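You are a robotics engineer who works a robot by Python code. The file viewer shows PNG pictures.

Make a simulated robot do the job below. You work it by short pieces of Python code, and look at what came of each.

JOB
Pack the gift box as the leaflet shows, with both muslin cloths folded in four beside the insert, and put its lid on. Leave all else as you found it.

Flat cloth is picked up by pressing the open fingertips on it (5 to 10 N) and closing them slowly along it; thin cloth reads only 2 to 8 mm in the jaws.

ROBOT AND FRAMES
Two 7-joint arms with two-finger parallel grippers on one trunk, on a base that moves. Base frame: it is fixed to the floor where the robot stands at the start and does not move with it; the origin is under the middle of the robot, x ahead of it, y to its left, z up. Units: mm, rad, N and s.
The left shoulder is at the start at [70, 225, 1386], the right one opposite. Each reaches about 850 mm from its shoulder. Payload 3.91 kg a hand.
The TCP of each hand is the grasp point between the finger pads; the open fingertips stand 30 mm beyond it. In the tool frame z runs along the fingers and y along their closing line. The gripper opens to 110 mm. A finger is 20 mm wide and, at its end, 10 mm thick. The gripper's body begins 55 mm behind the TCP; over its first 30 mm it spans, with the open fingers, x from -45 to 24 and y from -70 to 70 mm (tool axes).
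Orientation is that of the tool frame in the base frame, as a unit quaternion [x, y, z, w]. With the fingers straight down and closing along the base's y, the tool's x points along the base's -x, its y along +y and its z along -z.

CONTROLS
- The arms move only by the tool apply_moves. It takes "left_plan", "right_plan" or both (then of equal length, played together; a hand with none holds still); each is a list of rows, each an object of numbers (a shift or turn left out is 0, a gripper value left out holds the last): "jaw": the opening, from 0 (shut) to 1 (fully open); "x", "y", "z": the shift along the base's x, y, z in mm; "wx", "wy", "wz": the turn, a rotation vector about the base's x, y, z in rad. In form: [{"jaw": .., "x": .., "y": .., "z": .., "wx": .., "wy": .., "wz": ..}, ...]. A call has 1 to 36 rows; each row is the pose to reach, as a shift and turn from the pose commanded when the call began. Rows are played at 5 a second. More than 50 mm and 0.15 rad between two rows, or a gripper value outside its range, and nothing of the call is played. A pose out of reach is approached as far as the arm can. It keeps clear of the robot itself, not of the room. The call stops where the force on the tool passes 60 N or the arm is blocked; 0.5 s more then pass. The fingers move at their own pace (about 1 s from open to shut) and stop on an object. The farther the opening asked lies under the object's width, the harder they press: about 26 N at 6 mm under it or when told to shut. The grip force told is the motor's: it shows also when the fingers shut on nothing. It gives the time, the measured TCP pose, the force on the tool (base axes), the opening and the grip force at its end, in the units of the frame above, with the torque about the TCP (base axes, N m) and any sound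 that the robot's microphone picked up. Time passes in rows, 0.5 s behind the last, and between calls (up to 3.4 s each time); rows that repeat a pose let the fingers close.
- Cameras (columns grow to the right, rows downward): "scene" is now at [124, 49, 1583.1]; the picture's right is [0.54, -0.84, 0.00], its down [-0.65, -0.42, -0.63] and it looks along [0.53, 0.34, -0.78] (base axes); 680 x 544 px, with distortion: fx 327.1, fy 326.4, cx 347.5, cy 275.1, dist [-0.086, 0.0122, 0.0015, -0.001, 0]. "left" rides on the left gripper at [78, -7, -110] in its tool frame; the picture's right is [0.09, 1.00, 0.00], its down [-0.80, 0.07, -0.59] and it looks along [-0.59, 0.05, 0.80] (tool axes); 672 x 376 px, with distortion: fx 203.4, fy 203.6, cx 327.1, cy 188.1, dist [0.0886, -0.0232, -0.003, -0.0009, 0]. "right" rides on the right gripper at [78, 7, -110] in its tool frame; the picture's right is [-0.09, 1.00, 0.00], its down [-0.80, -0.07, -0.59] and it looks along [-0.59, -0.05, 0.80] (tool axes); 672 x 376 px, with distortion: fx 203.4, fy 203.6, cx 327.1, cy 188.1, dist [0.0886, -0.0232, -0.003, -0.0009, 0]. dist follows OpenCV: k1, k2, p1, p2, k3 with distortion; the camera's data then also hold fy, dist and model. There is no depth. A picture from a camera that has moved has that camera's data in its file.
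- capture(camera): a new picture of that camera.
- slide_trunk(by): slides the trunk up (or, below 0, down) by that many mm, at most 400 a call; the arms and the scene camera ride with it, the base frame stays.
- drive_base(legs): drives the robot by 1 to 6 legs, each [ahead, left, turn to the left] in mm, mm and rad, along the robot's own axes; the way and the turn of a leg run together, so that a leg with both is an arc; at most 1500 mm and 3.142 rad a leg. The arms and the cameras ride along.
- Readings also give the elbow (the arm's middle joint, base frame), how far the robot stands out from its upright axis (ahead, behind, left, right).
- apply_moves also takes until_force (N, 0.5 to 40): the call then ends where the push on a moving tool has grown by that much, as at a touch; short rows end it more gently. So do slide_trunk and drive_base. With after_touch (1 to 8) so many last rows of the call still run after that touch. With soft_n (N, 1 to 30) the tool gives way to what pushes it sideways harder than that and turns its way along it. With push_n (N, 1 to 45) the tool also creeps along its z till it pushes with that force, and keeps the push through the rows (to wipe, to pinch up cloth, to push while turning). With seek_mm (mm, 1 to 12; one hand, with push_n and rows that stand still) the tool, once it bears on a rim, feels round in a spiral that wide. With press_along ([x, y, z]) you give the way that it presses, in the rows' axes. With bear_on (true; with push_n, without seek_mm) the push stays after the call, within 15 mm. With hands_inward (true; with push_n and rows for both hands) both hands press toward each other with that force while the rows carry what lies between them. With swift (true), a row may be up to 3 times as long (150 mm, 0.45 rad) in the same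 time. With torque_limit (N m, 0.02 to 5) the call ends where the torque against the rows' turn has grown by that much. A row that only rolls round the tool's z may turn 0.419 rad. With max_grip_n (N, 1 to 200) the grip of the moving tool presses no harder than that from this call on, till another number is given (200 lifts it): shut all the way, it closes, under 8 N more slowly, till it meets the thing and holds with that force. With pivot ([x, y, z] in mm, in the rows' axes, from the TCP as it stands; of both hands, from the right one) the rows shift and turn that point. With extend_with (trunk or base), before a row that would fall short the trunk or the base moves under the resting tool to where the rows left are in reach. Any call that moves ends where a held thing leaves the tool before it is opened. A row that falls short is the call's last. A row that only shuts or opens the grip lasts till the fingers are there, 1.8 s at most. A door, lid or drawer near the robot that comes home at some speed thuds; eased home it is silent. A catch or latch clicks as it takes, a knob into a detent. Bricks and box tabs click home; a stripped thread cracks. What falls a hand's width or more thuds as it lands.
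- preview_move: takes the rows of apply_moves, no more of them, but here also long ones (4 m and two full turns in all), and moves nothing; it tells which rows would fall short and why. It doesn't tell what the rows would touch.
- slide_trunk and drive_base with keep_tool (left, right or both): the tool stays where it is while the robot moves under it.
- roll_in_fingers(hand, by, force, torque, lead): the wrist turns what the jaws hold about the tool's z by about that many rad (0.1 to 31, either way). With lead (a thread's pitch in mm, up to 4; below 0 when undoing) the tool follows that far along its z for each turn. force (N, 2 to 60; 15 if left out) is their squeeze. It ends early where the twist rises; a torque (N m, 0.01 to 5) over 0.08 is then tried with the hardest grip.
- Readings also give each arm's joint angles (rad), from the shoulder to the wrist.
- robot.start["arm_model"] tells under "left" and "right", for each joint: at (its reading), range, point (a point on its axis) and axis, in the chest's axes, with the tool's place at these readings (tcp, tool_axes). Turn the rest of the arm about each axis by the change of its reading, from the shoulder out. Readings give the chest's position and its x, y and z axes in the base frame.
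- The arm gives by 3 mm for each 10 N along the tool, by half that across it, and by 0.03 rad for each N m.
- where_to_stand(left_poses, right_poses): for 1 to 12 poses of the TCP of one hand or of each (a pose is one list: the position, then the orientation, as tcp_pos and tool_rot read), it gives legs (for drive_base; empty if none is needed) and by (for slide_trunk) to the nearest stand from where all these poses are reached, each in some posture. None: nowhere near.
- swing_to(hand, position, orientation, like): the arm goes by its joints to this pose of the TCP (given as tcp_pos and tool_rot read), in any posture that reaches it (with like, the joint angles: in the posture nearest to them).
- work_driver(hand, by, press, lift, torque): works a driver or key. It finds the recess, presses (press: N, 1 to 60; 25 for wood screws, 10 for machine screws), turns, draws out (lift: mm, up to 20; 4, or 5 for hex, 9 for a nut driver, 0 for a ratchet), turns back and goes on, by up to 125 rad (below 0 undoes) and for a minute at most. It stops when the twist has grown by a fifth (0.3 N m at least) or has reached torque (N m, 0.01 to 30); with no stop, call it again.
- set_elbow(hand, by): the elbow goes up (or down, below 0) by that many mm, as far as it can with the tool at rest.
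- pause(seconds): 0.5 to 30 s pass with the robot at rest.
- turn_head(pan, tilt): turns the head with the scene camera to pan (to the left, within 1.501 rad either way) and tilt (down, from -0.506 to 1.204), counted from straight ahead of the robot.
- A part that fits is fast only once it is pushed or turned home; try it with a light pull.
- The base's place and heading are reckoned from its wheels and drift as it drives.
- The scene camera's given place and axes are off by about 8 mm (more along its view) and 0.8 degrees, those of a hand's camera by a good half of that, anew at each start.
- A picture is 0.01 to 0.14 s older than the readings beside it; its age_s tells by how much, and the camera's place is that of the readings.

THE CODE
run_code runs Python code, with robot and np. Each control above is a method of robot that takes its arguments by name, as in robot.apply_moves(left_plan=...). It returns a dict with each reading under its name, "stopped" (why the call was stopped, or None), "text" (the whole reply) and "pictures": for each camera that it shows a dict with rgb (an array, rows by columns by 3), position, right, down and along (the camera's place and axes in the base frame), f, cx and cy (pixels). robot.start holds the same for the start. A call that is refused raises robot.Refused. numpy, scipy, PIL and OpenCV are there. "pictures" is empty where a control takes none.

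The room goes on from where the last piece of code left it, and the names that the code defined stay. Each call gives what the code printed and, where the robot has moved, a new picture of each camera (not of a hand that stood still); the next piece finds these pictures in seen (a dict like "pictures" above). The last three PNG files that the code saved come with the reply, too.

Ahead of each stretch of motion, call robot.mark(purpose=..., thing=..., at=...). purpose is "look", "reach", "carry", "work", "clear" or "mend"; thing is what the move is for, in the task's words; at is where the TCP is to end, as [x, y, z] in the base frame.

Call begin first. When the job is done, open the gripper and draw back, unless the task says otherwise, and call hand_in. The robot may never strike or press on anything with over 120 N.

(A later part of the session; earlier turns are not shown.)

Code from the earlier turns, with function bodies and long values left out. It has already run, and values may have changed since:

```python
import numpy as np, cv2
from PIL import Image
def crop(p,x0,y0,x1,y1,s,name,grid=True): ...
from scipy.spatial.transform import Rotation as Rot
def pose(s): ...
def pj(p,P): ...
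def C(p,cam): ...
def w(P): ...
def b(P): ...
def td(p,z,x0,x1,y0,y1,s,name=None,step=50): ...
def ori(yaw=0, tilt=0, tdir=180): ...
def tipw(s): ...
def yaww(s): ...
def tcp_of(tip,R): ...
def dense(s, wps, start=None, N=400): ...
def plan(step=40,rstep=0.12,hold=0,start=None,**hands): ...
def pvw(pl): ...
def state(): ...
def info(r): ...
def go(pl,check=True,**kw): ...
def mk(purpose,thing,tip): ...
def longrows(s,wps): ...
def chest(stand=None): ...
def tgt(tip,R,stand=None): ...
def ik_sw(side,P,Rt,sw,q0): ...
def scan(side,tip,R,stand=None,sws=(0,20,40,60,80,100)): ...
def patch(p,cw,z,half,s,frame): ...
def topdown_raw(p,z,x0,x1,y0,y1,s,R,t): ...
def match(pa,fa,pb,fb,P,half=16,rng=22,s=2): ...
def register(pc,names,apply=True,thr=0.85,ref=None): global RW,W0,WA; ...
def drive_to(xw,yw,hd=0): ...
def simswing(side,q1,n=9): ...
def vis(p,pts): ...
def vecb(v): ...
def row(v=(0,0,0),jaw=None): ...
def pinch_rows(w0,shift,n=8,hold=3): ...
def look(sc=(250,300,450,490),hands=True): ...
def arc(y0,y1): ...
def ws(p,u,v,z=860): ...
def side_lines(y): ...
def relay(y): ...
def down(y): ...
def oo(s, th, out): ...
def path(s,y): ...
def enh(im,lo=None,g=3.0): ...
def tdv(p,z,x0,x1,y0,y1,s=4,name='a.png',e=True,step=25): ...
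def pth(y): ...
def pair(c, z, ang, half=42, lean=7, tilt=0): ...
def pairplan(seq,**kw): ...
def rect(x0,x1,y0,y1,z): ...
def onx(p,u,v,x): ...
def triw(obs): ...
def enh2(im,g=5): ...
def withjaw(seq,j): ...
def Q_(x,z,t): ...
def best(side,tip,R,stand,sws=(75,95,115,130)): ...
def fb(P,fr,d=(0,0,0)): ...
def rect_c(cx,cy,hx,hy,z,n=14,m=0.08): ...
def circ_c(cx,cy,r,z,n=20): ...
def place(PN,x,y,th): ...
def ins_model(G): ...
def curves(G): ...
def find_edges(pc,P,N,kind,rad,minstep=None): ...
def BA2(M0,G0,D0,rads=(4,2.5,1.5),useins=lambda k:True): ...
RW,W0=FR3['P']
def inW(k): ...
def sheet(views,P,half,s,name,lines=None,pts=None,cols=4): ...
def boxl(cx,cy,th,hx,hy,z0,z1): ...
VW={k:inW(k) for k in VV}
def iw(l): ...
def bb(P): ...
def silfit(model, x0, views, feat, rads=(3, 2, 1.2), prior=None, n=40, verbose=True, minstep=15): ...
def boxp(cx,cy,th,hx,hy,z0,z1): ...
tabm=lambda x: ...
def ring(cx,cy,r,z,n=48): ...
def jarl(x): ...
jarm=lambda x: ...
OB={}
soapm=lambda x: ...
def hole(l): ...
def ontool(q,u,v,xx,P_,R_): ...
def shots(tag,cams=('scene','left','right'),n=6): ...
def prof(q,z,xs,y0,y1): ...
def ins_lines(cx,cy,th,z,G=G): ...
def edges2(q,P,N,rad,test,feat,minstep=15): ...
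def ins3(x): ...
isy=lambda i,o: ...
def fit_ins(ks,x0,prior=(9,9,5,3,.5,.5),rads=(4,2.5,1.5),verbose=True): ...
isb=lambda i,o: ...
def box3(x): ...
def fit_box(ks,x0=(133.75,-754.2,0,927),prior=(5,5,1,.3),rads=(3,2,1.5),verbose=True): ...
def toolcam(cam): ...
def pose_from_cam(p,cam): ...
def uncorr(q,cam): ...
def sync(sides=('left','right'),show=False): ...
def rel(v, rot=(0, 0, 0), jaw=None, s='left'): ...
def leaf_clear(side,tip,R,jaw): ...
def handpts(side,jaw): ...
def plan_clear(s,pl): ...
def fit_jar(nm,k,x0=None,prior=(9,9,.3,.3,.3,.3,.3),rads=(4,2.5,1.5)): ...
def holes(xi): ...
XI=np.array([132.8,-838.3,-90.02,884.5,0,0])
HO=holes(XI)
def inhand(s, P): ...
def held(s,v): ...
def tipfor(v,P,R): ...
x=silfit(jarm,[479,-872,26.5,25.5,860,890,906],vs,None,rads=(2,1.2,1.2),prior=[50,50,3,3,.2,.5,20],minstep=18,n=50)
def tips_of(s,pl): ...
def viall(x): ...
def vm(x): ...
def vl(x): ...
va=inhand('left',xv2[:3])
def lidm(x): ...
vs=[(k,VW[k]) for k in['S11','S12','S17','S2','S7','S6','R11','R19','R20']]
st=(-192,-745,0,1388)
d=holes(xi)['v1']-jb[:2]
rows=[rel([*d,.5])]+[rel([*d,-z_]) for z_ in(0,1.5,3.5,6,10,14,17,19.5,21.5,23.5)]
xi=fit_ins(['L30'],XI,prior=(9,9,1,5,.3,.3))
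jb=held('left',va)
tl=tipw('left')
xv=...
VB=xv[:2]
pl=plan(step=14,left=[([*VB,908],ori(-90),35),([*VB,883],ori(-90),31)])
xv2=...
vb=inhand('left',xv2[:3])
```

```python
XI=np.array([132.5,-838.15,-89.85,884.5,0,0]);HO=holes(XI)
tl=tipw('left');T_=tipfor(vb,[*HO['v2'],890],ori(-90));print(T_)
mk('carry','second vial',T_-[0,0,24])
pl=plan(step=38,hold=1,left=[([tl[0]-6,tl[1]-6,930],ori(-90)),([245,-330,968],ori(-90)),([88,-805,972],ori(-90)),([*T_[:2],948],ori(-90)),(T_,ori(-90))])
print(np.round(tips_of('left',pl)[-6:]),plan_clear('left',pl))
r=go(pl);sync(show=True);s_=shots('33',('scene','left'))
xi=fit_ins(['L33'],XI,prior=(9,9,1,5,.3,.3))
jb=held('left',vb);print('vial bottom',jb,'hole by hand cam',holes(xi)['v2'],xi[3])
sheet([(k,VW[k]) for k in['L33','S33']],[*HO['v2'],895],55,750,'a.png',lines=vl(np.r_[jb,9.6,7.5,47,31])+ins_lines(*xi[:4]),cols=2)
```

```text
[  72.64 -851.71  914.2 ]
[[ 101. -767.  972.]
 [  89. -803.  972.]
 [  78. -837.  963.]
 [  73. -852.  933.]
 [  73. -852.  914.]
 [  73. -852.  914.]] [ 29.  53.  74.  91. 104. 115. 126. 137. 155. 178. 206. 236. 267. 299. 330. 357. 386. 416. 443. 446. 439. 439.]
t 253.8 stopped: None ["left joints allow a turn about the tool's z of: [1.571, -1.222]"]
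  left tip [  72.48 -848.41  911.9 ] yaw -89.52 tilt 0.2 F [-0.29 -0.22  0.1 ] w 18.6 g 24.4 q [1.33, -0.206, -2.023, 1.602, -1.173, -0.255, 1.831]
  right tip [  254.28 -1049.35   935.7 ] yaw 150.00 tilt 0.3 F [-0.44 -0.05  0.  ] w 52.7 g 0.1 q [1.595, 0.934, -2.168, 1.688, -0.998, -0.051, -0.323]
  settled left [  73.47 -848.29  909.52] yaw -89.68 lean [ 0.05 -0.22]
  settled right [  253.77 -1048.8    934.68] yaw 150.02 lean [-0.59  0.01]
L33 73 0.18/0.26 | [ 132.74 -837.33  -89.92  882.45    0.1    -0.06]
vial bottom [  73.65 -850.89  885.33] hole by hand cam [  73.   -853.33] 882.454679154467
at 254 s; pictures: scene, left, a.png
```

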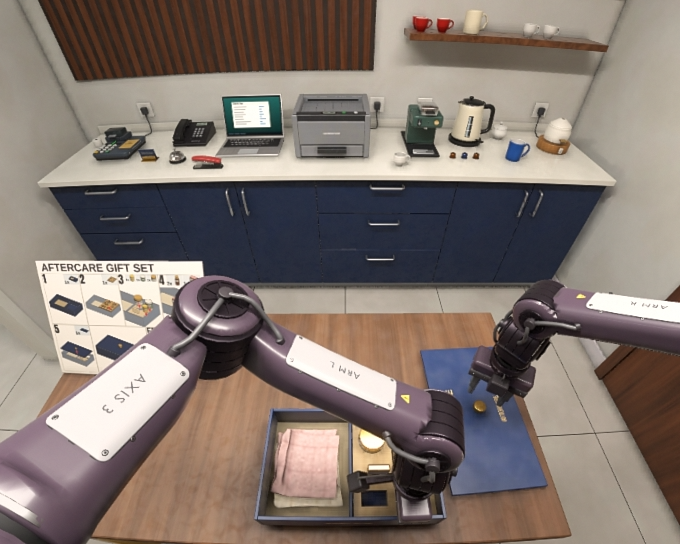

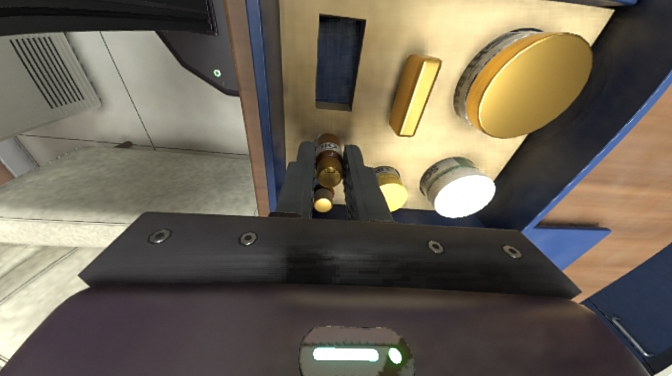

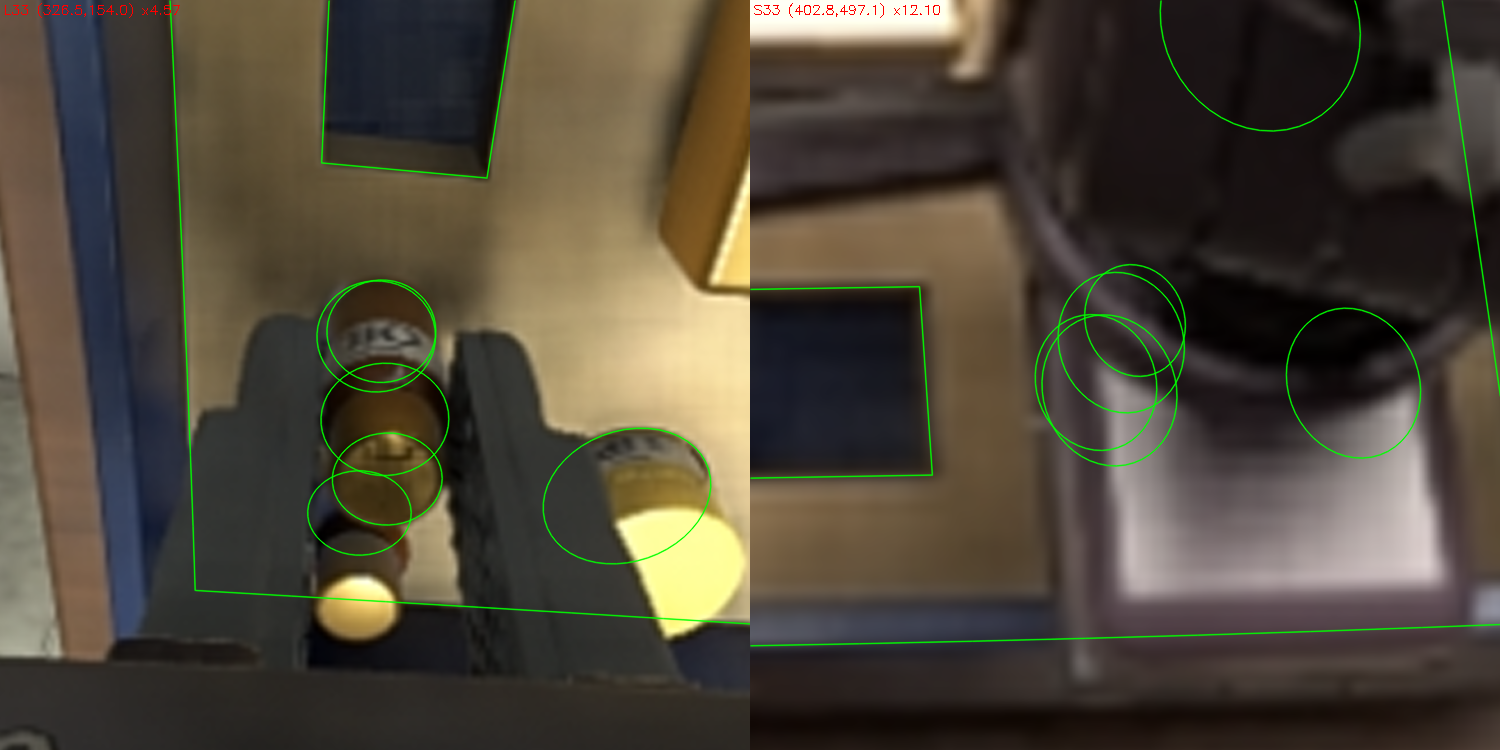

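```python
d=holes(xi)['v2']-jb[:2]
mk('carry','second vial',[*HO['v2'],890])
rows=[rel([*d,0])]+[rel([*d,-z_]) for z_ in(1,2.5,4.5,7,11,15,18,20.5,22.5,24.5,26)]
r=go(dict(left_plan=rows),until_force=4)
sync(show=True);s_=shots('34',('left',))
xi=fit_ins(['L34'],XI,prior=(9,9,1,5,.3,.3));jb=held('left',vb);print('vial bottom',jb,'hole by hand cam',holes(xi)['v2'],xi[3])
```

```text
t 256.9 stopped: stopped in row 12 (left hand): the force on the tool changed by as much as was asked; the commanded pose now lies on the row's line, as far along as the tool got ["left joints allow a turn about the tool's z of: [1.222, -1.396]", "stopped in row 12 (left hand): the force on the tool changed by as much as was asked; the commanded pose now lies on the row's line, as far along as the tool got"]
  left tip [  73.03 -852.39  889.7 ] yaw -89.61 tilt 0.1 F [-0.14  0.79 -0.4 ] w 18.6 g 24.4 q [1.283, -0.232, -2.059, 1.531, -1.138, -0.269, 1.792]
  right tip [  254.18 -1049.31   935.7 ] yaw 150.00 tilt 0.3 F [-1.1   0.18  0.3 ] w 52.7 g 0.0 q [1.595, 0.934, -2.168, 1.688, -0.998, -0.051, -0.323]
  settled left [  72.28 -852.46  889.53] yaw -89.67 lean [-0.   -0.08]
  settled right [  253.72 -1048.9    934.69] yaw 150.03 lean [-0.6   0.01]
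L34 64 0.20/0.30 | [ 132.49 -837.21  -89.89  883.79    0.08   -0.08]
vial bottom [  72.44 -855.01  865.33] hole by hand cam [  72.77 -853.24] 883.7868927878752
at 257 s; pictures: scene, left
```

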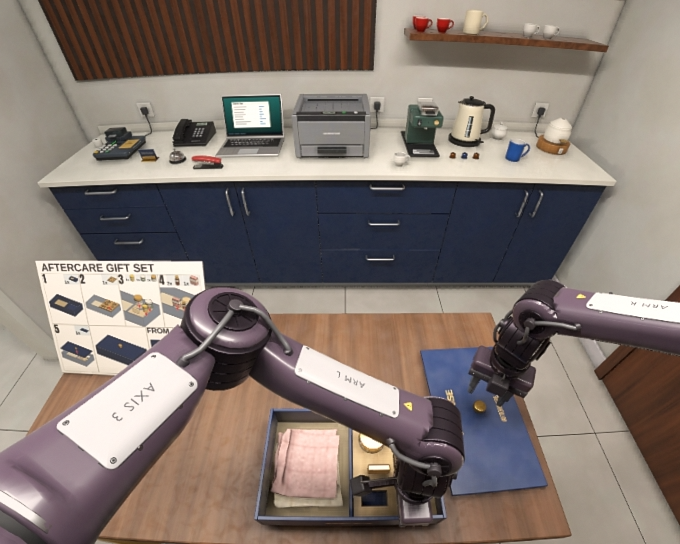

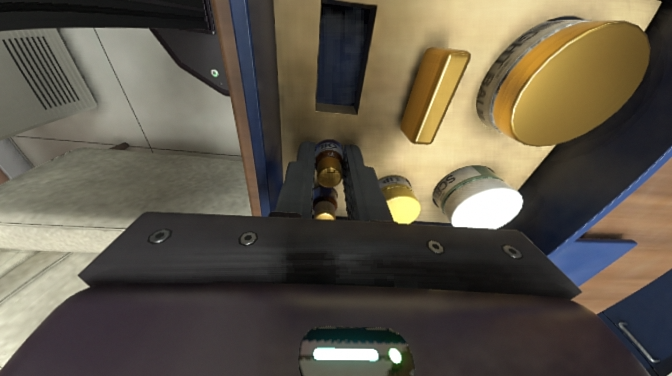

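```python
vs=[(k,VW[k]) for k in['S31','S32','L24','L18','R22','L7','R6']]
x=silfit(soapm,OB['soap'],vs,None,rads=(2.5,1.5,1.2),minstep=12,n=60);print(x)
sheet(vs,[x[0],x[1],882],55,380,'c.png',lines=boxl(*x),cols=4)
SO=OB['soap'][:2];st=(-192,-745,0,1388)
for nm,Rp,Rq in[('a15',ori(-91.8,15,268.2),ori(-90,15,270)),('a20',ori(-91.8,20,268.2),ori(-90,20,270)),('b18',ori(-1.8,18,178.2),ori(-180,18,0)),('b12',ori(-1.8,12,178.2),ori(-180,12,0))]:
    print(nm,'clear %.0f %.0f'%(leaf_clear('left',[*SO,886],Rp,62),leaf_clear('left',[*SO,940],Rp,62)))
    print('  pick',best('left',[*SO,886],Rp,st,sws=(95,115,130)),'\n  place',best('left',[*HO['soap'],892],Rq,st,sws=(95,115,130)),'\n  hi',best('left',[*HO['soap'],970],Rq,st,sws=(95,115,130)))
```

```text
Traceback (most recent call last):
  File "code132", line 1, in <module>
    vs=[(k,VW[k]) for k in['S31','S32','L24','L18','R22','L7','R6']]
           ~~^^^
KeyError: 'S32'
at 257 s; pictures: none, as the robot has not moved
```

```python
vs=[(k,VW[k]) for k in['S31','L24','L18','R22','L7','R6']]
x=silfit(soapm,OB['soap'],vs,None,rads=(2.5,1.5,1.2),minstep=12,n=60);print(x)
sheet(vs,[x[0],x[1],882],55,380,'c.png',lines=boxl(*x),cols=3)
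SO=OB['soap'][:2];st=(-192,-745,0,1388)
for nm,Rp,Rq in[('a15',ori(-91.8,15,268.2),ori(-90,15,270)),('a20',ori(-91.8,20,268.2),ori(-90,20,270)),('b18',ori(-1.8,18,178.2),ori(-180,18,0)),('b12',ori(-1.8,12,178.2),ori(-180,12,0))]:
    print(nm,'clear %.0f %.0f'%(leaf_clear('left',[*SO,886],Rp,62),leaf_clear('left',[*SO,940],Rp,62)))
    print('  pick',best('left',[*SO,886],Rp,st,sws=(95,115,130)),'\n  place',best('left',[*HO['soap'],892],Rq,st,sws=(95,115,130)),'\n  hi',best('left',[*HO['soap'],970],Rq,st,sws=(95,115,130)))
```

```text
S31 54 -0.39/0.37 | L24 47 -0.01/0.54 | L18 23 0.20/0.35 | R22 44 -0.10/0.46 | L7 51 0.02/0.35 | R6 48 0.11/0.40 | 
[ 448.91 -513.6    -0.52   11.75   22.88  859.51  909.09]
a15 clear 14 14
  pick 0.18 sw95 [ 1.05  0.06 -0.63  0.21 -0.78 -1.11 -0.6 ] 
  place 0.06 sw115 [ 1.34 -0.34 -2.13  1.46 -1.32 -0.09  1.85] 
  hi 0.04 sw115 [ 1.51 -0.3  -1.98  1.65 -1.42  0.01  1.95]
a20 clear 27 28
  pick 0.17 sw95 [ 1.05  0.02 -0.68  0.21 -0.7  -1.17 -0.63] 
  place -2.27 sw115 [ 1.29 -0.4  -2.12  1.34 -1.42 -0.08  1.82] 
  hi -5.78 sw115 [ 1.51 -0.38 -2.01  1.56 -1.47  0.08  1.93]
b18 clear 17 18
  pick 0.67 sw115 [ 1.27  0.5  -1.85  0.99 -0.8  -0.14  2.04] 
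  place 0.33 sw115 [ 1.4  -0.07 -2.13  1.55 -1.    0.15  0.05] 
  hi 0.38 sw115 [ 1.56 -0.01 -2.02  1.73 -1.08  0.23  0.15]
b12 clear 17 18
  pick 0.52 sw115 [ 1.23  0.41 -1.74  0.79 -0.95 -0.09  1.93] 
  place 0.32 sw115 [ 1.42 -0.08 -2.15  1.62 -0.98  0.03  0.12] 
  hi 0.38 sw115 [ 1.58 -0.02 -2.02  1.8  -1.08  0.11  0.23]
at 257 s; pictures: c.png
```

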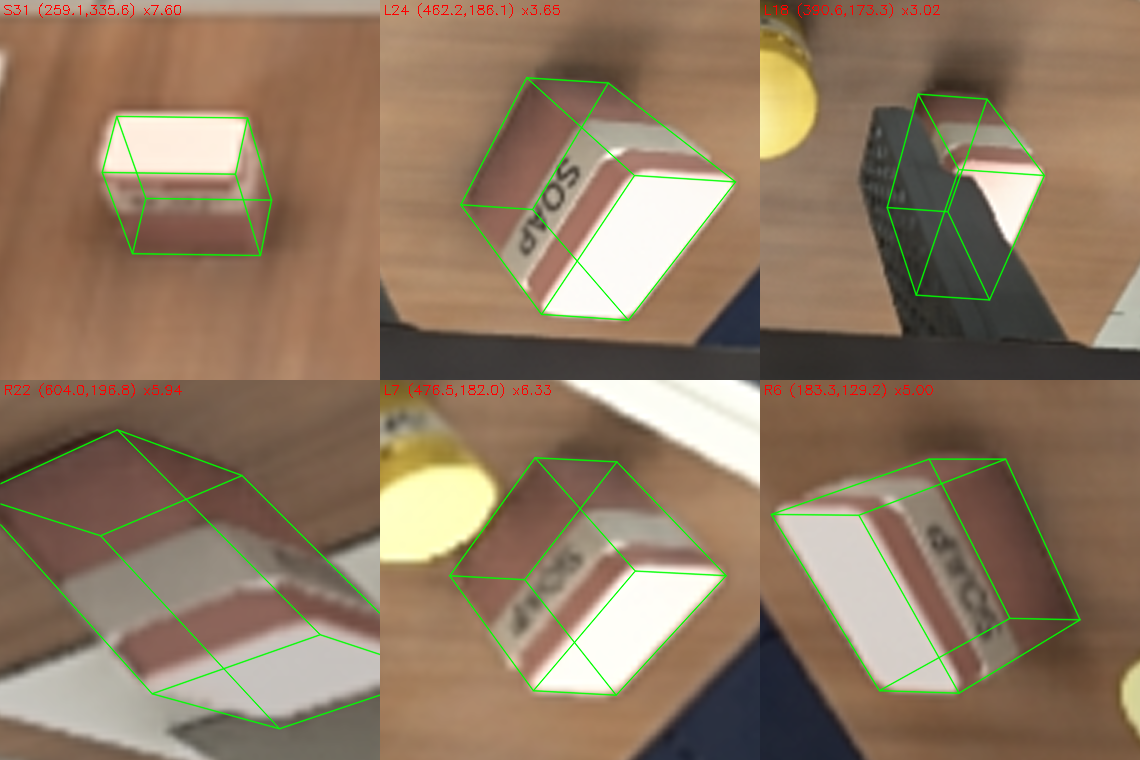

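```python
mk('clear','second vial',tipw('left'))
r=go(dict(left_plan=[row(jaw=27)]));sync()
tl=tipw('left');SO=np.array([449.,-513.5]);ths=-1.2
RS_=ori(ths,14,180+ths);zs=RS_.apply([0,0,1]);zsw=np.r_[zs[:2]@RW,zs[2]];TS=np.array([*SO,898.])+zsw*11.3;print(TS)
mk('reach','soap',TS)
pl=plan(step=36,left=[([*tl[:2],945],ori(-90),27),([105,-815,975],ori(-86),34),([375,-560,962],ori(-14,11,180),62),(TS-zsw*42,RS_,66)])
print(len(pl['left_plan']),plan_clear('left',pl))
r=go(pl);sync(show=True);s_=shots('35',('scene','left'))
xs=silfit(soapm,[*SO,ths,11.9,23.1,860,908.5],[('L35',VW['L35'])],None,rads=(4,2.5,1.5),prior=[9,9,5,.3,.3,.2,.5],minstep=10,n=80);print(xs)
sheet([(k,VW[k]) for k in['L35']],[*SO,885],45,700,'a.png',lines=boxl(*xs),cols=1)
```

```text
t 257.7 stopped: None ["left joints allow a turn about the tool's z of: [1.222, -1.396]"]
  left tip [  73.42 -855.51  889.5 ] yaw -89.61 tilt 0.1 F [ 0.22 -0.29 -0.8 ] w 26.5 g 0.0 q [1.281, -0.236, -2.059, 1.522, -1.138, -0.264, 1.787]
  right tip [  254.49 -1049.64   935.4 ] yaw 150.00 tilt 0.3 F [ 0.37 -0.45  0.3 ] w 52.7 g 0.1 q [1.595, 0.934, -2.168, 1.688, -0.998, -0.051, -0.323]
[ 451.73 -513.56  887.04]
18 [438. 450. 442. 418. 397. 365. 331. 298. 266. 235. 205. 176. 145. 113.  82.  53.  29.  18.]
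t 262.6 stopped: None ["left joints allow a turn about the tool's z of: [5.585, -4.014]"]
  left tip [ 441.76 -513.02  928.98] yaw -1.26 tilt 13.9 F [ 0.32 -0.01  0.6 ] w 65.2 g 0.0 q [1.368, 0.548, -1.862, 1.1, -0.927, -0.11, 2.133]
  right tip [  254.17 -1048.14   935.4 ] yaw 150.00 tilt 0.3 F [ 0.28 -0.1  -0.3 ] w 52.7 g 0.1 q [1.592, 0.935, -2.169, 1.686, -0.993, -0.052, -0.326]
  settled left [ 441.74 -513.78  927.77] yaw -1.27 lean [13.9  -0.37]
  settled right [  253.42 -1049.24   935.45] yaw 150.10 lean [-0.41 -0.02]
L35 71 0.02/0.32 | 
[ 449.2  -513.73   -1.07   11.84   23.34  860.    908.54]
at 263 s; pictures: scene, left, a.png
```

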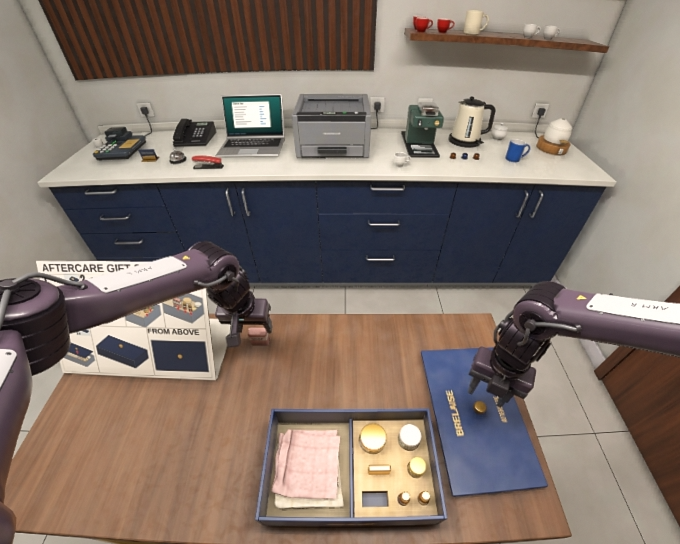

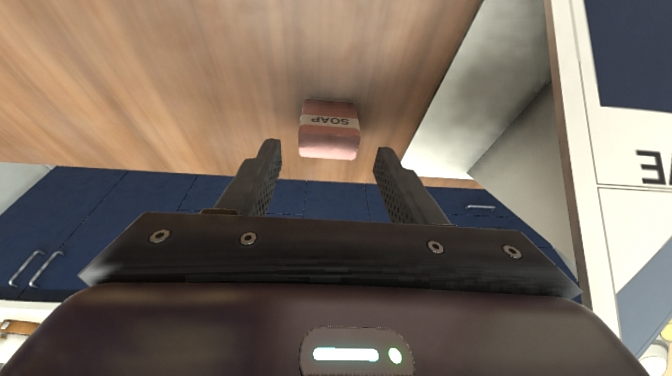

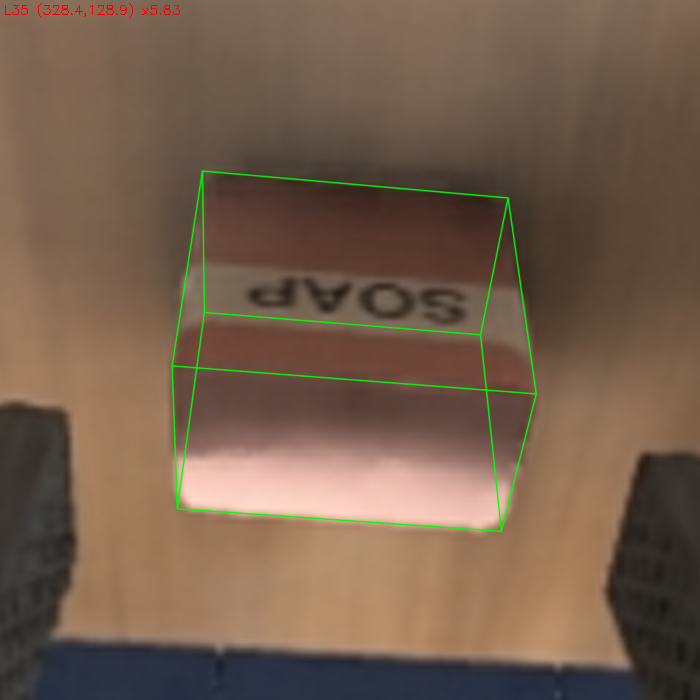

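```python
SO=xs[:2];TS=np.array([*SO,898.])+zsw*11.3
mk('reach','soap',TS)
pl=plan(step=14,left=[(TS-zsw*22,RS_,64),(TS,RS_,58)])
print(plan_clear('left',pl))
pl['left_plan']+=[dict(pl['left_plan'][-1]),dict(pl['left_plan'][-1],jaw=30/110)]
r=go(pl,max_grip_n=16);sync(show=True);s_=shots('36',('left',))
xs2=silfit(soapm,xs,[('L36',VW['L36'])],None,rads=(4,2.5,1.5),prior=[9,9,5,.1,.2,.3,.3],minstep=10,n=80);vs_=inhand('left',[*xs2[:2],xs2[5]]);print(xs2,vs_)
sheet([(k,VW[k]) for k in['L36']],[*SO,885],45,700,'a.png',lines=boxl(*xs2),cols=1)
```

```text
[18. 18. 18. 18.]
t 264.4 stopped: None ["left joints allow a turn about the tool's z of: [5.585, -3.84]"]
  left tip [ 452.05 -511.4   888.2 ] yaw -1.25 tilt 14.1 F [-0.46  0.48  0.7 ] w 47.3 g 15.3 q [1.283, 0.461, -1.871, 0.92, -0.853, -0.075, 2.066]
  right tip [  254.36 -1048.21   935.4 ] yaw 150.00 tilt 0.3 F [0.07 0.19 0.1 ] w 52.7 g 0.1 q [1.592, 0.935, -2.169, 1.686, -0.993, -0.052, -0.326]
  settled left [ 450.41 -509.7   887.36] yaw -1.25 lean [14.   -0.39]
  settled right [  253.58 -1049.37   935.46] yaw 150.09 lean [-0.42 -0.02]
L36 37 0.07/0.46 | 
[ 449.43 -512.76   -1.39   11.82   23.39  860.08  907.97] [ 7.56 -3.04 56.24]
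at 264 s; pictures: scene, left, a.png
```

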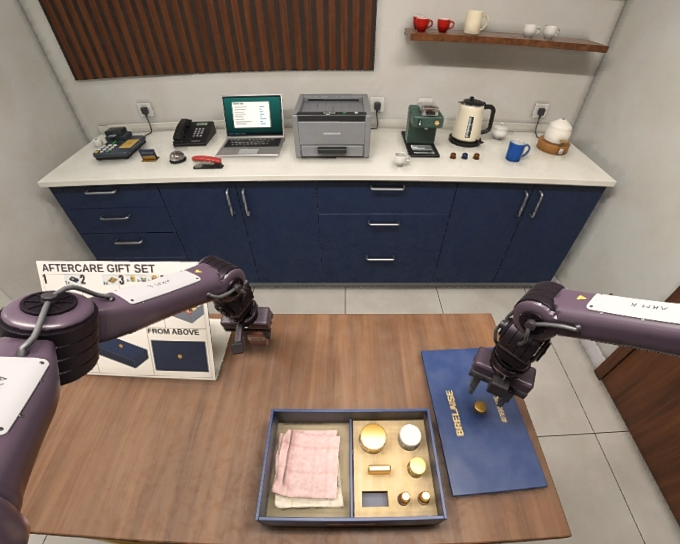

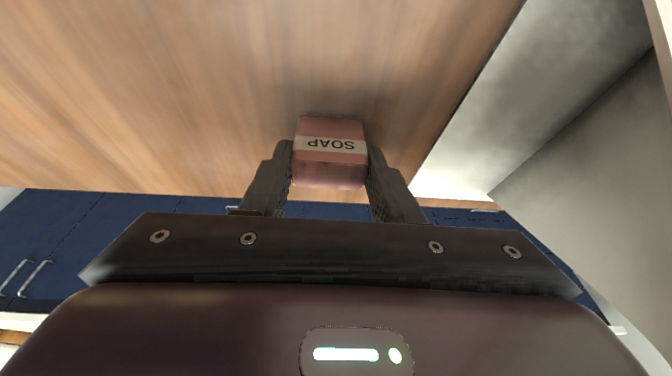

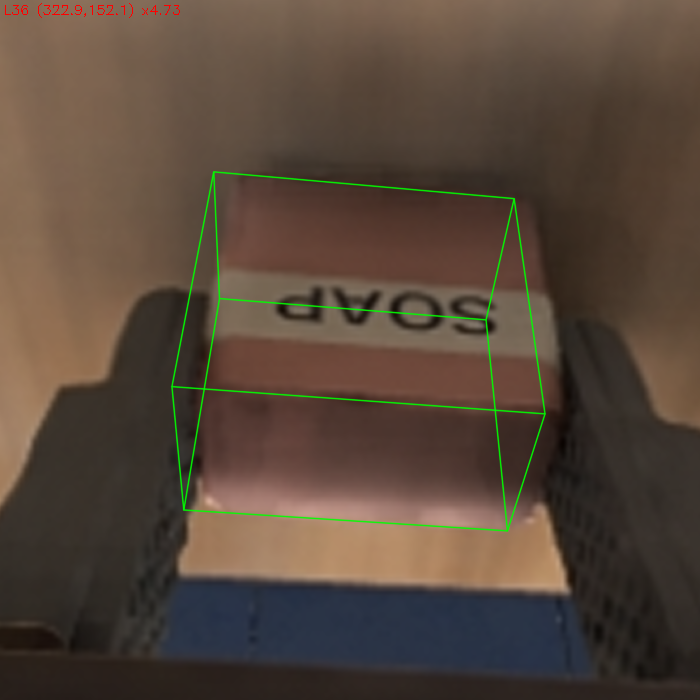

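```python
xs2=silfit(soapm,np.r_[449.4,-509.7,-1.3,xs[3:]],[('L36',VW['L36'])],None,rads=(2.5,1.5),prior=[9,.5,5,.1,.2,.3,.3],minstep=8,n=80);vs_=inhand('left',[*xs2[:2],xs2[5]]);print(xs2,vs_)
sheet([(k,VW[k]) for k in['L36']],[*SO,885],45,600,'b.png',lines=boxl(*xs2),cols=1)
Rh=pose('left')[1];RZ=lambda a: Rot.from_rotvec([0,0,np.radians(a)])
phi=(XI[2]+90)-180-xs2[2];print(phi)
tl=tipw('left');T_=tipfor(vs_,[*HO['soap'],891],RZ(phi)*Rh);print(T_)
mk('carry','soap',T_-[0,0,25])
pl=plan(step=32,rstep=.13,hold=1,left=[([tl[0]-10,tl[1]-8,930],Rh),([395,-580,972],RZ(-10)*Rh),([245,-690,978],RZ(-88)*Rh),([95,-787,976],RZ(phi+8)*Rh),([*T_[:2],953],RZ(phi)*Rh),(T_,RZ(phi)*Rh)])
print(np.round(tips_of('left',pl)[-7:]),plan_clear('left',pl),len(pl['left_plan']));print(pvw(pl))
```

```text
L36 68 0.07/0.44 | 
[ 449.55 -509.78   -1.02   11.83   23.3   860.03  907.87] [ 7.51 -0.06 56.29]
-178.83442318714395
[  73.79 -800.46  918.33]
[[ 128. -766.  977.]
 [ 113. -775.  976.]
 [  98. -785.  976.]
 [  78. -798.  963.]
 [  74. -800.  934.]
 [  74. -800.  918.]
 [  74. -800.  918.]] [ 15.  23.  44.  71.  98. 118. 133. 144. 156. 167. 178. 188. 200. 212. 213. 216. 221. 227. 236. 248. 261. 271. 284. 300. 320. 343. 368. 396. 397. 394. 394.] 31
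every row is in reach
at 264 s; pictures: scene, b.png
```

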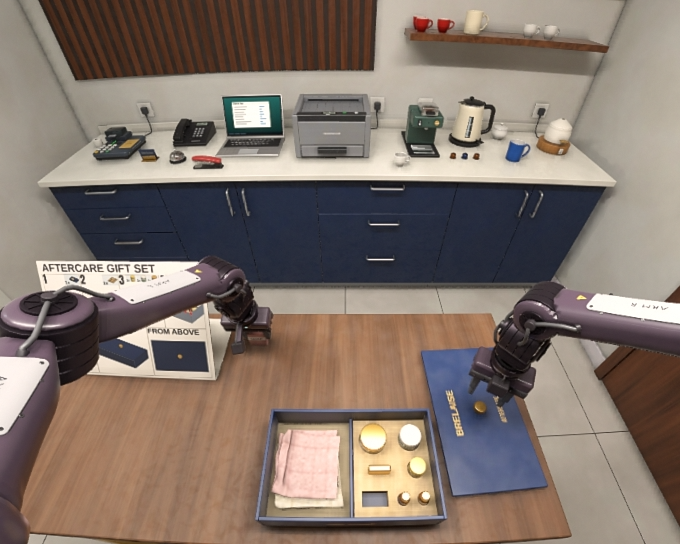

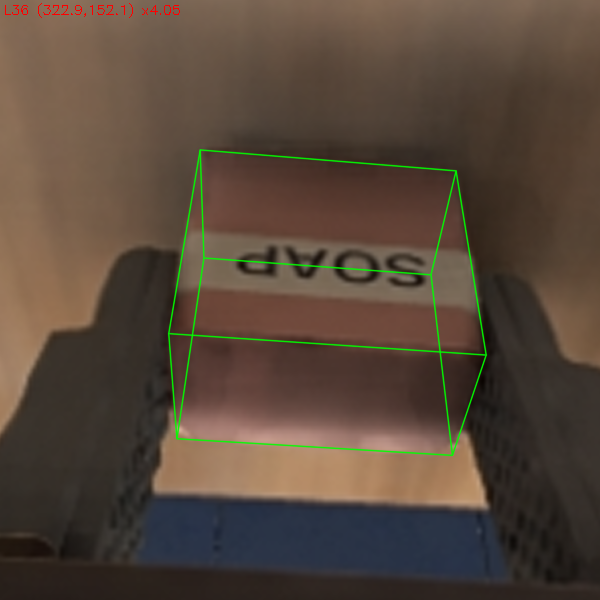

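```python
Rs0=Rh
r=go(pl);sync(show=True);s_=shots('37',('scene','left'))
xi=fit_ins(['L37'],XI,prior=(9,9,1,5,.3,.3))
jb=held('left',vs_);dyaw=np.degrees((pose('left')[1]*Rs0.inv()).as_rotvec());print('soap bottom',jb,'slot by hand cam',holes(xi)['soap'],xi[3],'turn',dyaw,'soap yaw',yaww('left')+1.25+xs2[2],'ins',xi[2])
sheet([(k,VW[k]) for k in['L37','S37']],[*HO['soap'],895],60,750,'a.png',lines=boxl(jb[0],jb[1],yaww('left')+1.25+xs2[2],11.8,23.3,jb[2],jb[2]+48)+ins_lines(*xi[:4]),cols=2)
```

```text
t 270.8 stopped: None ["left joints allow a turn about the tool's z of: [1.571, -2.967]"]
  left tip [  76.76 -803.85  916.21] yaw 179.94 tilt 14.1 F [ 0.35  0.09 -0.6 ] w 47.3 g 15.0 q [1.545, -0.131, -2.21, 1.667, -0.883, 0.152, 0.22]
  right tip [  254.48 -1048.47   935.3 ] yaw 150.00 tilt 0.3 F [ 0.22 -0.29 -0.1 ] w 52.7 g 0.2 q [1.595, 0.934, -2.168, 1.688, -0.998, -0.052, -0.323]
  settled left [  75.19 -804.5   916.21] yaw 179.83 lean [-13.91  -0.13]
  settled right [  253.81 -1049.56   935.37] yaw 150.10 lean [-0.42 -0.01]
L37 51 0.19/0.30 | [ 130.92 -837.82  -90.14  884.44   -0.05    0.05]
soap bottom [  76.1  -804.52  888.88] slot by hand cam [  73.26 -799.74] 884.436984029262 turn [  -0.28    0.34 -178.92] soap yaw 180.0627832340231 ins -90.13852698076924
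at 271 s; pictures: scene, left, a.png
```

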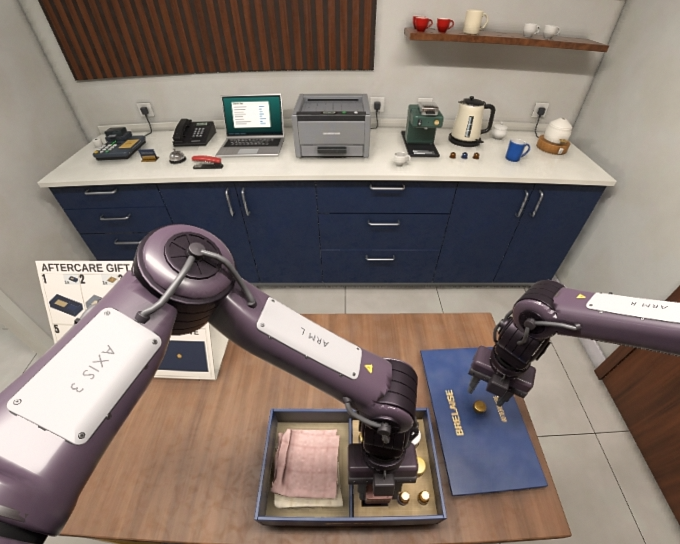

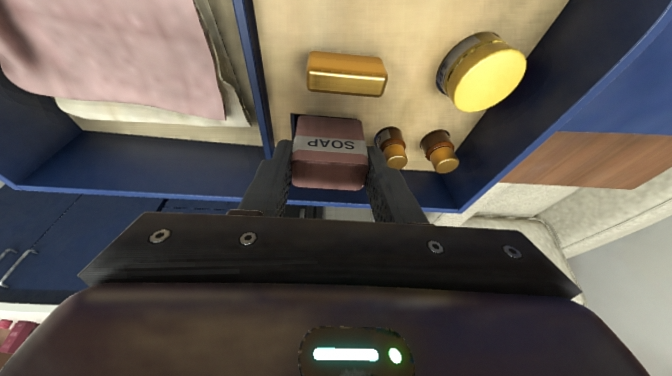

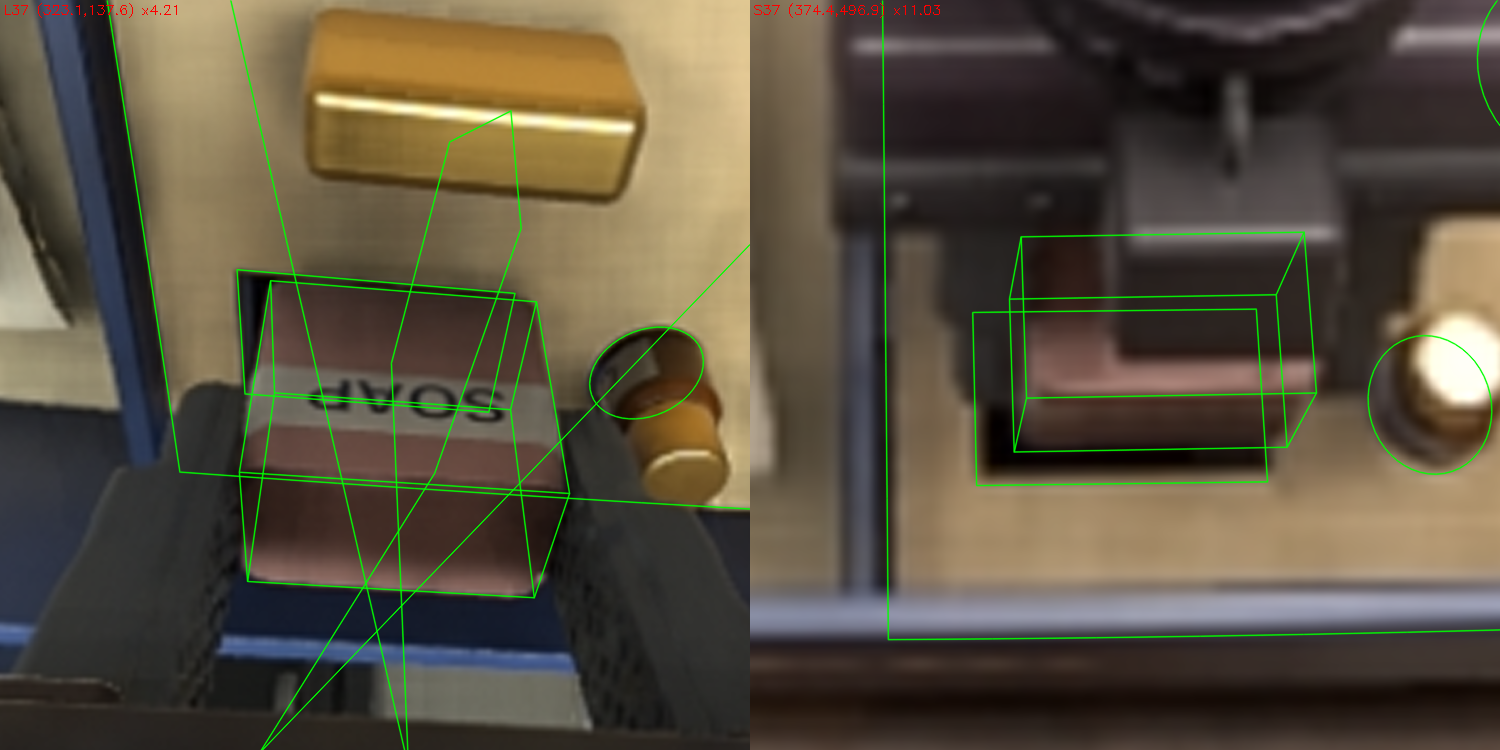

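```python
d=holes(xi)['soap']-jb[:2]
mk('carry','soap',[73.5,-800,893])
rows=[rel([*(d*.7),0]),rel([*d,-.5])]+[rel([*d,-z_]) for z_ in(1.5,3,5,8,12,16,19.5,22,24,26,27.5)]
r=go(dict(left_plan=rows),until_force=4)
sync(show=True);s_=shots('38',('scene','left'))
xi=fit_ins(['L38'],np.r_[xi[:4],0,0],prior=(9,9,1,5,.3,.3));jb=held('left',vs_);print('soap bottom',jb,'slot by hand cam',holes(xi)['soap'],xi[3])
```

```text
t 272.8 stopped: stopped in row 7 (left hand): the force on the tool changed by as much as was asked; the commanded pose now lies on the row's line, as far along as the tool got ["left joints allow a turn about the tool's z of: [1.745, -2.967]", "stopped in row 7 (left hand): the force on the tool changed by as much as was asked; the commanded pose now lies on the row's line, as far along as the tool got"]
  left tip [  72.62 -800.01  912.21] yaw -179.94 tilt 14.1 F [-0.34  0.54 -1.2 ] w 47.3 g 15.2 q [1.56, -0.129, -2.227, 1.695, -0.859, 0.148, 0.241]
  right tip [  254.44 -1048.88   935.7 ] yaw 150.00 tilt 0.3 F [0.29 0.22 0.  ] w 52.7 g 0.1 q [1.604, 0.939, -2.164, 1.695, -1.007, -0.049, -0.321]
  settled left [  71.3  -799.55  911.22] yaw 179.95 lean [-13.96  -0.15]
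  settled right [  255.31 -1050.26   935.68] yaw 150.05 lean [-0.39 -0.07]
L38 53 0.18/0.32 | [ 131.66 -837.77  -90.1   882.86   -0.02    0.03]
soap bottom [  72.18 -799.58  883.89] slot by hand cam [  73.98 -799.73] 882.8633718730993
at 273 s; pictures: scene, left
```

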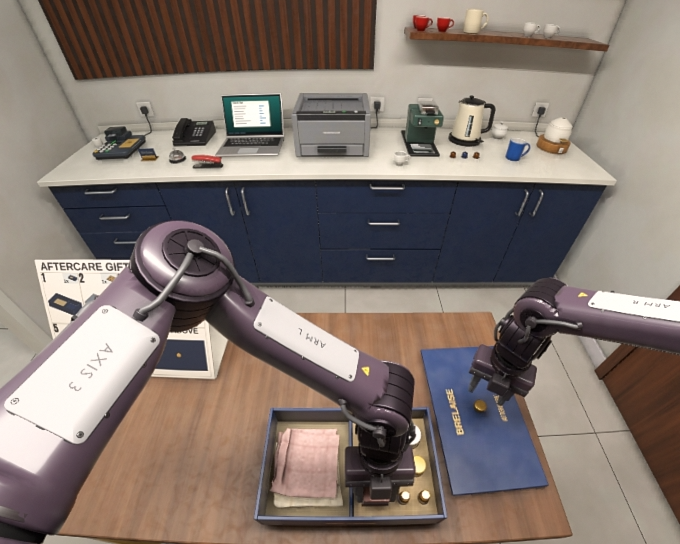

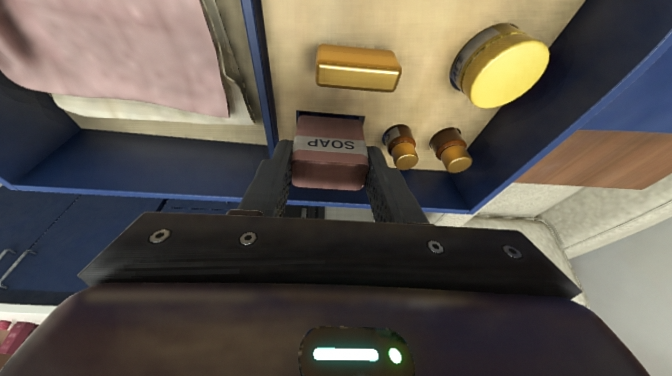

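```python
d=holes(xi)['soap']-jb[:2]
mk('carry','soap',[73.5,-800,893])
rows=[rel([*d,.5])]+[rel([*d,-z_]) for z_ in(0,1.5,3.5,6,10,14,17.5,20,22,24)]
r=go(dict(left_plan=rows),until_force=4)
sync(show=True);s_=shots('39',('scene','left'))
xi=fit_ins(['L39'],np.r_[xi[:4],0,0],prior=(9,9,1,5,.3,.3));jb=held('left',vs_);print('soap bottom',jb,'slot by hand cam',holes(xi)['soap'],xi[3])
```

```text
t 275.4 stopped: stopped in row 10 (left hand): the force on the tool changed by as much as was asked; the commanded pose now lies on the row's line, as far along as the tool got ["left joints allow a turn about the tool's z of: [1.745, -3.142]", "stopped in row 10 (left hand): the force on the tool changed by as much as was asked; the commanded pose now lies on the row's line, as far along as the tool got"]
  left tip [  73.86 -798.01  894.51] yaw -179.94 tilt 14.1 F [ 0.37 -0.45 -0.7 ] w 47.3 g 15.3 q [1.494, -0.115, -2.217, 1.646, -0.89, 0.117, 0.188]
  right tip [  254.54 -1048.91   935.5 ] yaw 150.00 tilt 0.3 F [0.26 0.44 0.2 ] w 52.7 g 0.1 q [1.613, 0.942, -2.162, 1.7, -1.016, -0.047, -0.319]
  settled left [  72.15 -798.11  893.84] yaw 179.95 lean [-14.08  -0.09]
  settled right [  255.36 -1050.36   935.49] yaw 150.04 lean [-0.39 -0.07]
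L39 38 0.15/0.36 | [ 130.52 -837.14  -90.05  883.81   -0.09    0.05]
soap bottom [  72.97 -798.1   866.51] slot by hand cam [  72.8  -799.15] 883.8078260328024
at 275 s; pictures: scene, left
```

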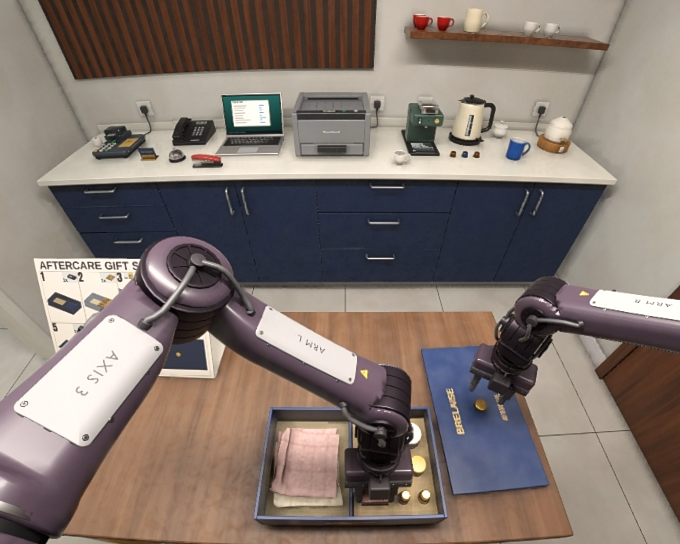

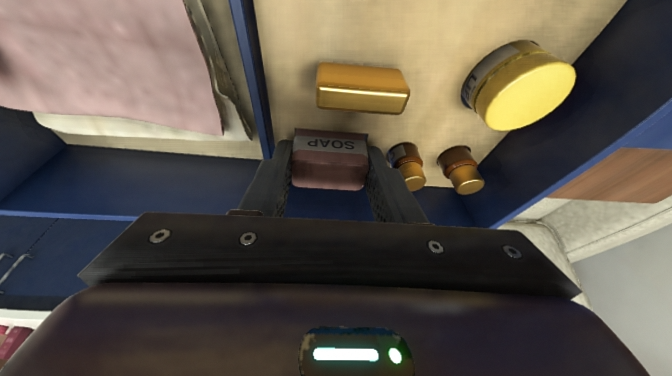

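```python
mk('clear','soap',[70,-440,975])
r=go(dict(left_plan=[row(jaw=54)]),max_grip_n=200);sync()
tl=tipw('left');Rh=pose('left')[1]
pl=plan(step=38,left=[(tl+[4,0,55],Rh,54),([78,-735,982],ori(-180,11,0),54),([70,-440,975],ori(-170,0),60)])
r=go(pl);sync(show=True);s_=shots('40',n=8)
crop(VW['S40'],245,395,460,535,6,'a.png')
Image.fromarray(cv2.resize(VW['L40']['rgb'],None,fx=2,fy=2,interpolation=cv2.INTER_CUBIC)).save('b.png')
fit_box(['S40']);fit_box(['L40']);fit_ins(['S40'],XI,prior=(9,9,1,.1,.1,.1))
```

```text
t 276.7 stopped: None ["left joints allow a turn about the tool's z of: [1.745, -3.142]"]
  left tip [  74.35 -797.35  894.42] yaw -179.94 tilt 14.2 F [1.06 0.58 0.3 ] w 54.6 g 0.1 q [1.494, -0.113, -2.218, 1.648, -0.89, 0.117, 0.187]
  right tip [  254.44 -1048.88   935.5 ] yaw 150.00 tilt 0.3 F [ 0.03  0.09 -0.2 ] w 52.7 g 0.0 q [1.613, 0.942, -2.162, 1.7, -1.016, -0.047, -0.319]
t 280.4 stopped: None ["left joints allow a turn about the tool's z of: [2.269, -3.491]"]
  left tip [  70.81 -439.16  976.3 ] yaw -169.90 tilt 0.3 F [-0.77 -0.68  0.  ] w 59.6 g 0.1 q [1.71, 1.508, -2.258, 2.379, -1.166, -0.382, -0.593]
  right tip [  255.43 -1046.58   934.8 ] yaw 150.00 tilt 0.2 F [-0.16 -0.15 -0.2 ] w 52.7 g 0.0 q [1.623, 0.941, -2.175, 1.7, -1.012, -0.038, -0.319]
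  settled left [  70.47 -440.3   974.19] yaw -170.04 lean [-0.14  0.03]
  settled right [  256.73 -1048.19   936.06] yaw 150.04 lean [-0.37 -0.07]
S40 235 0.10/0.15 | box [ 133.52 -754.49    0.01  927.23]
L40 86 0.33/0.50 | box [ 134.81 -754.     -0.01  926.98]
S40 110 0.15/0.27 | [ 132.36 -838.2   -90.03  884.5     0.     -0.01]
at 280 s; pictures: scene, left, a.png, b.png
```

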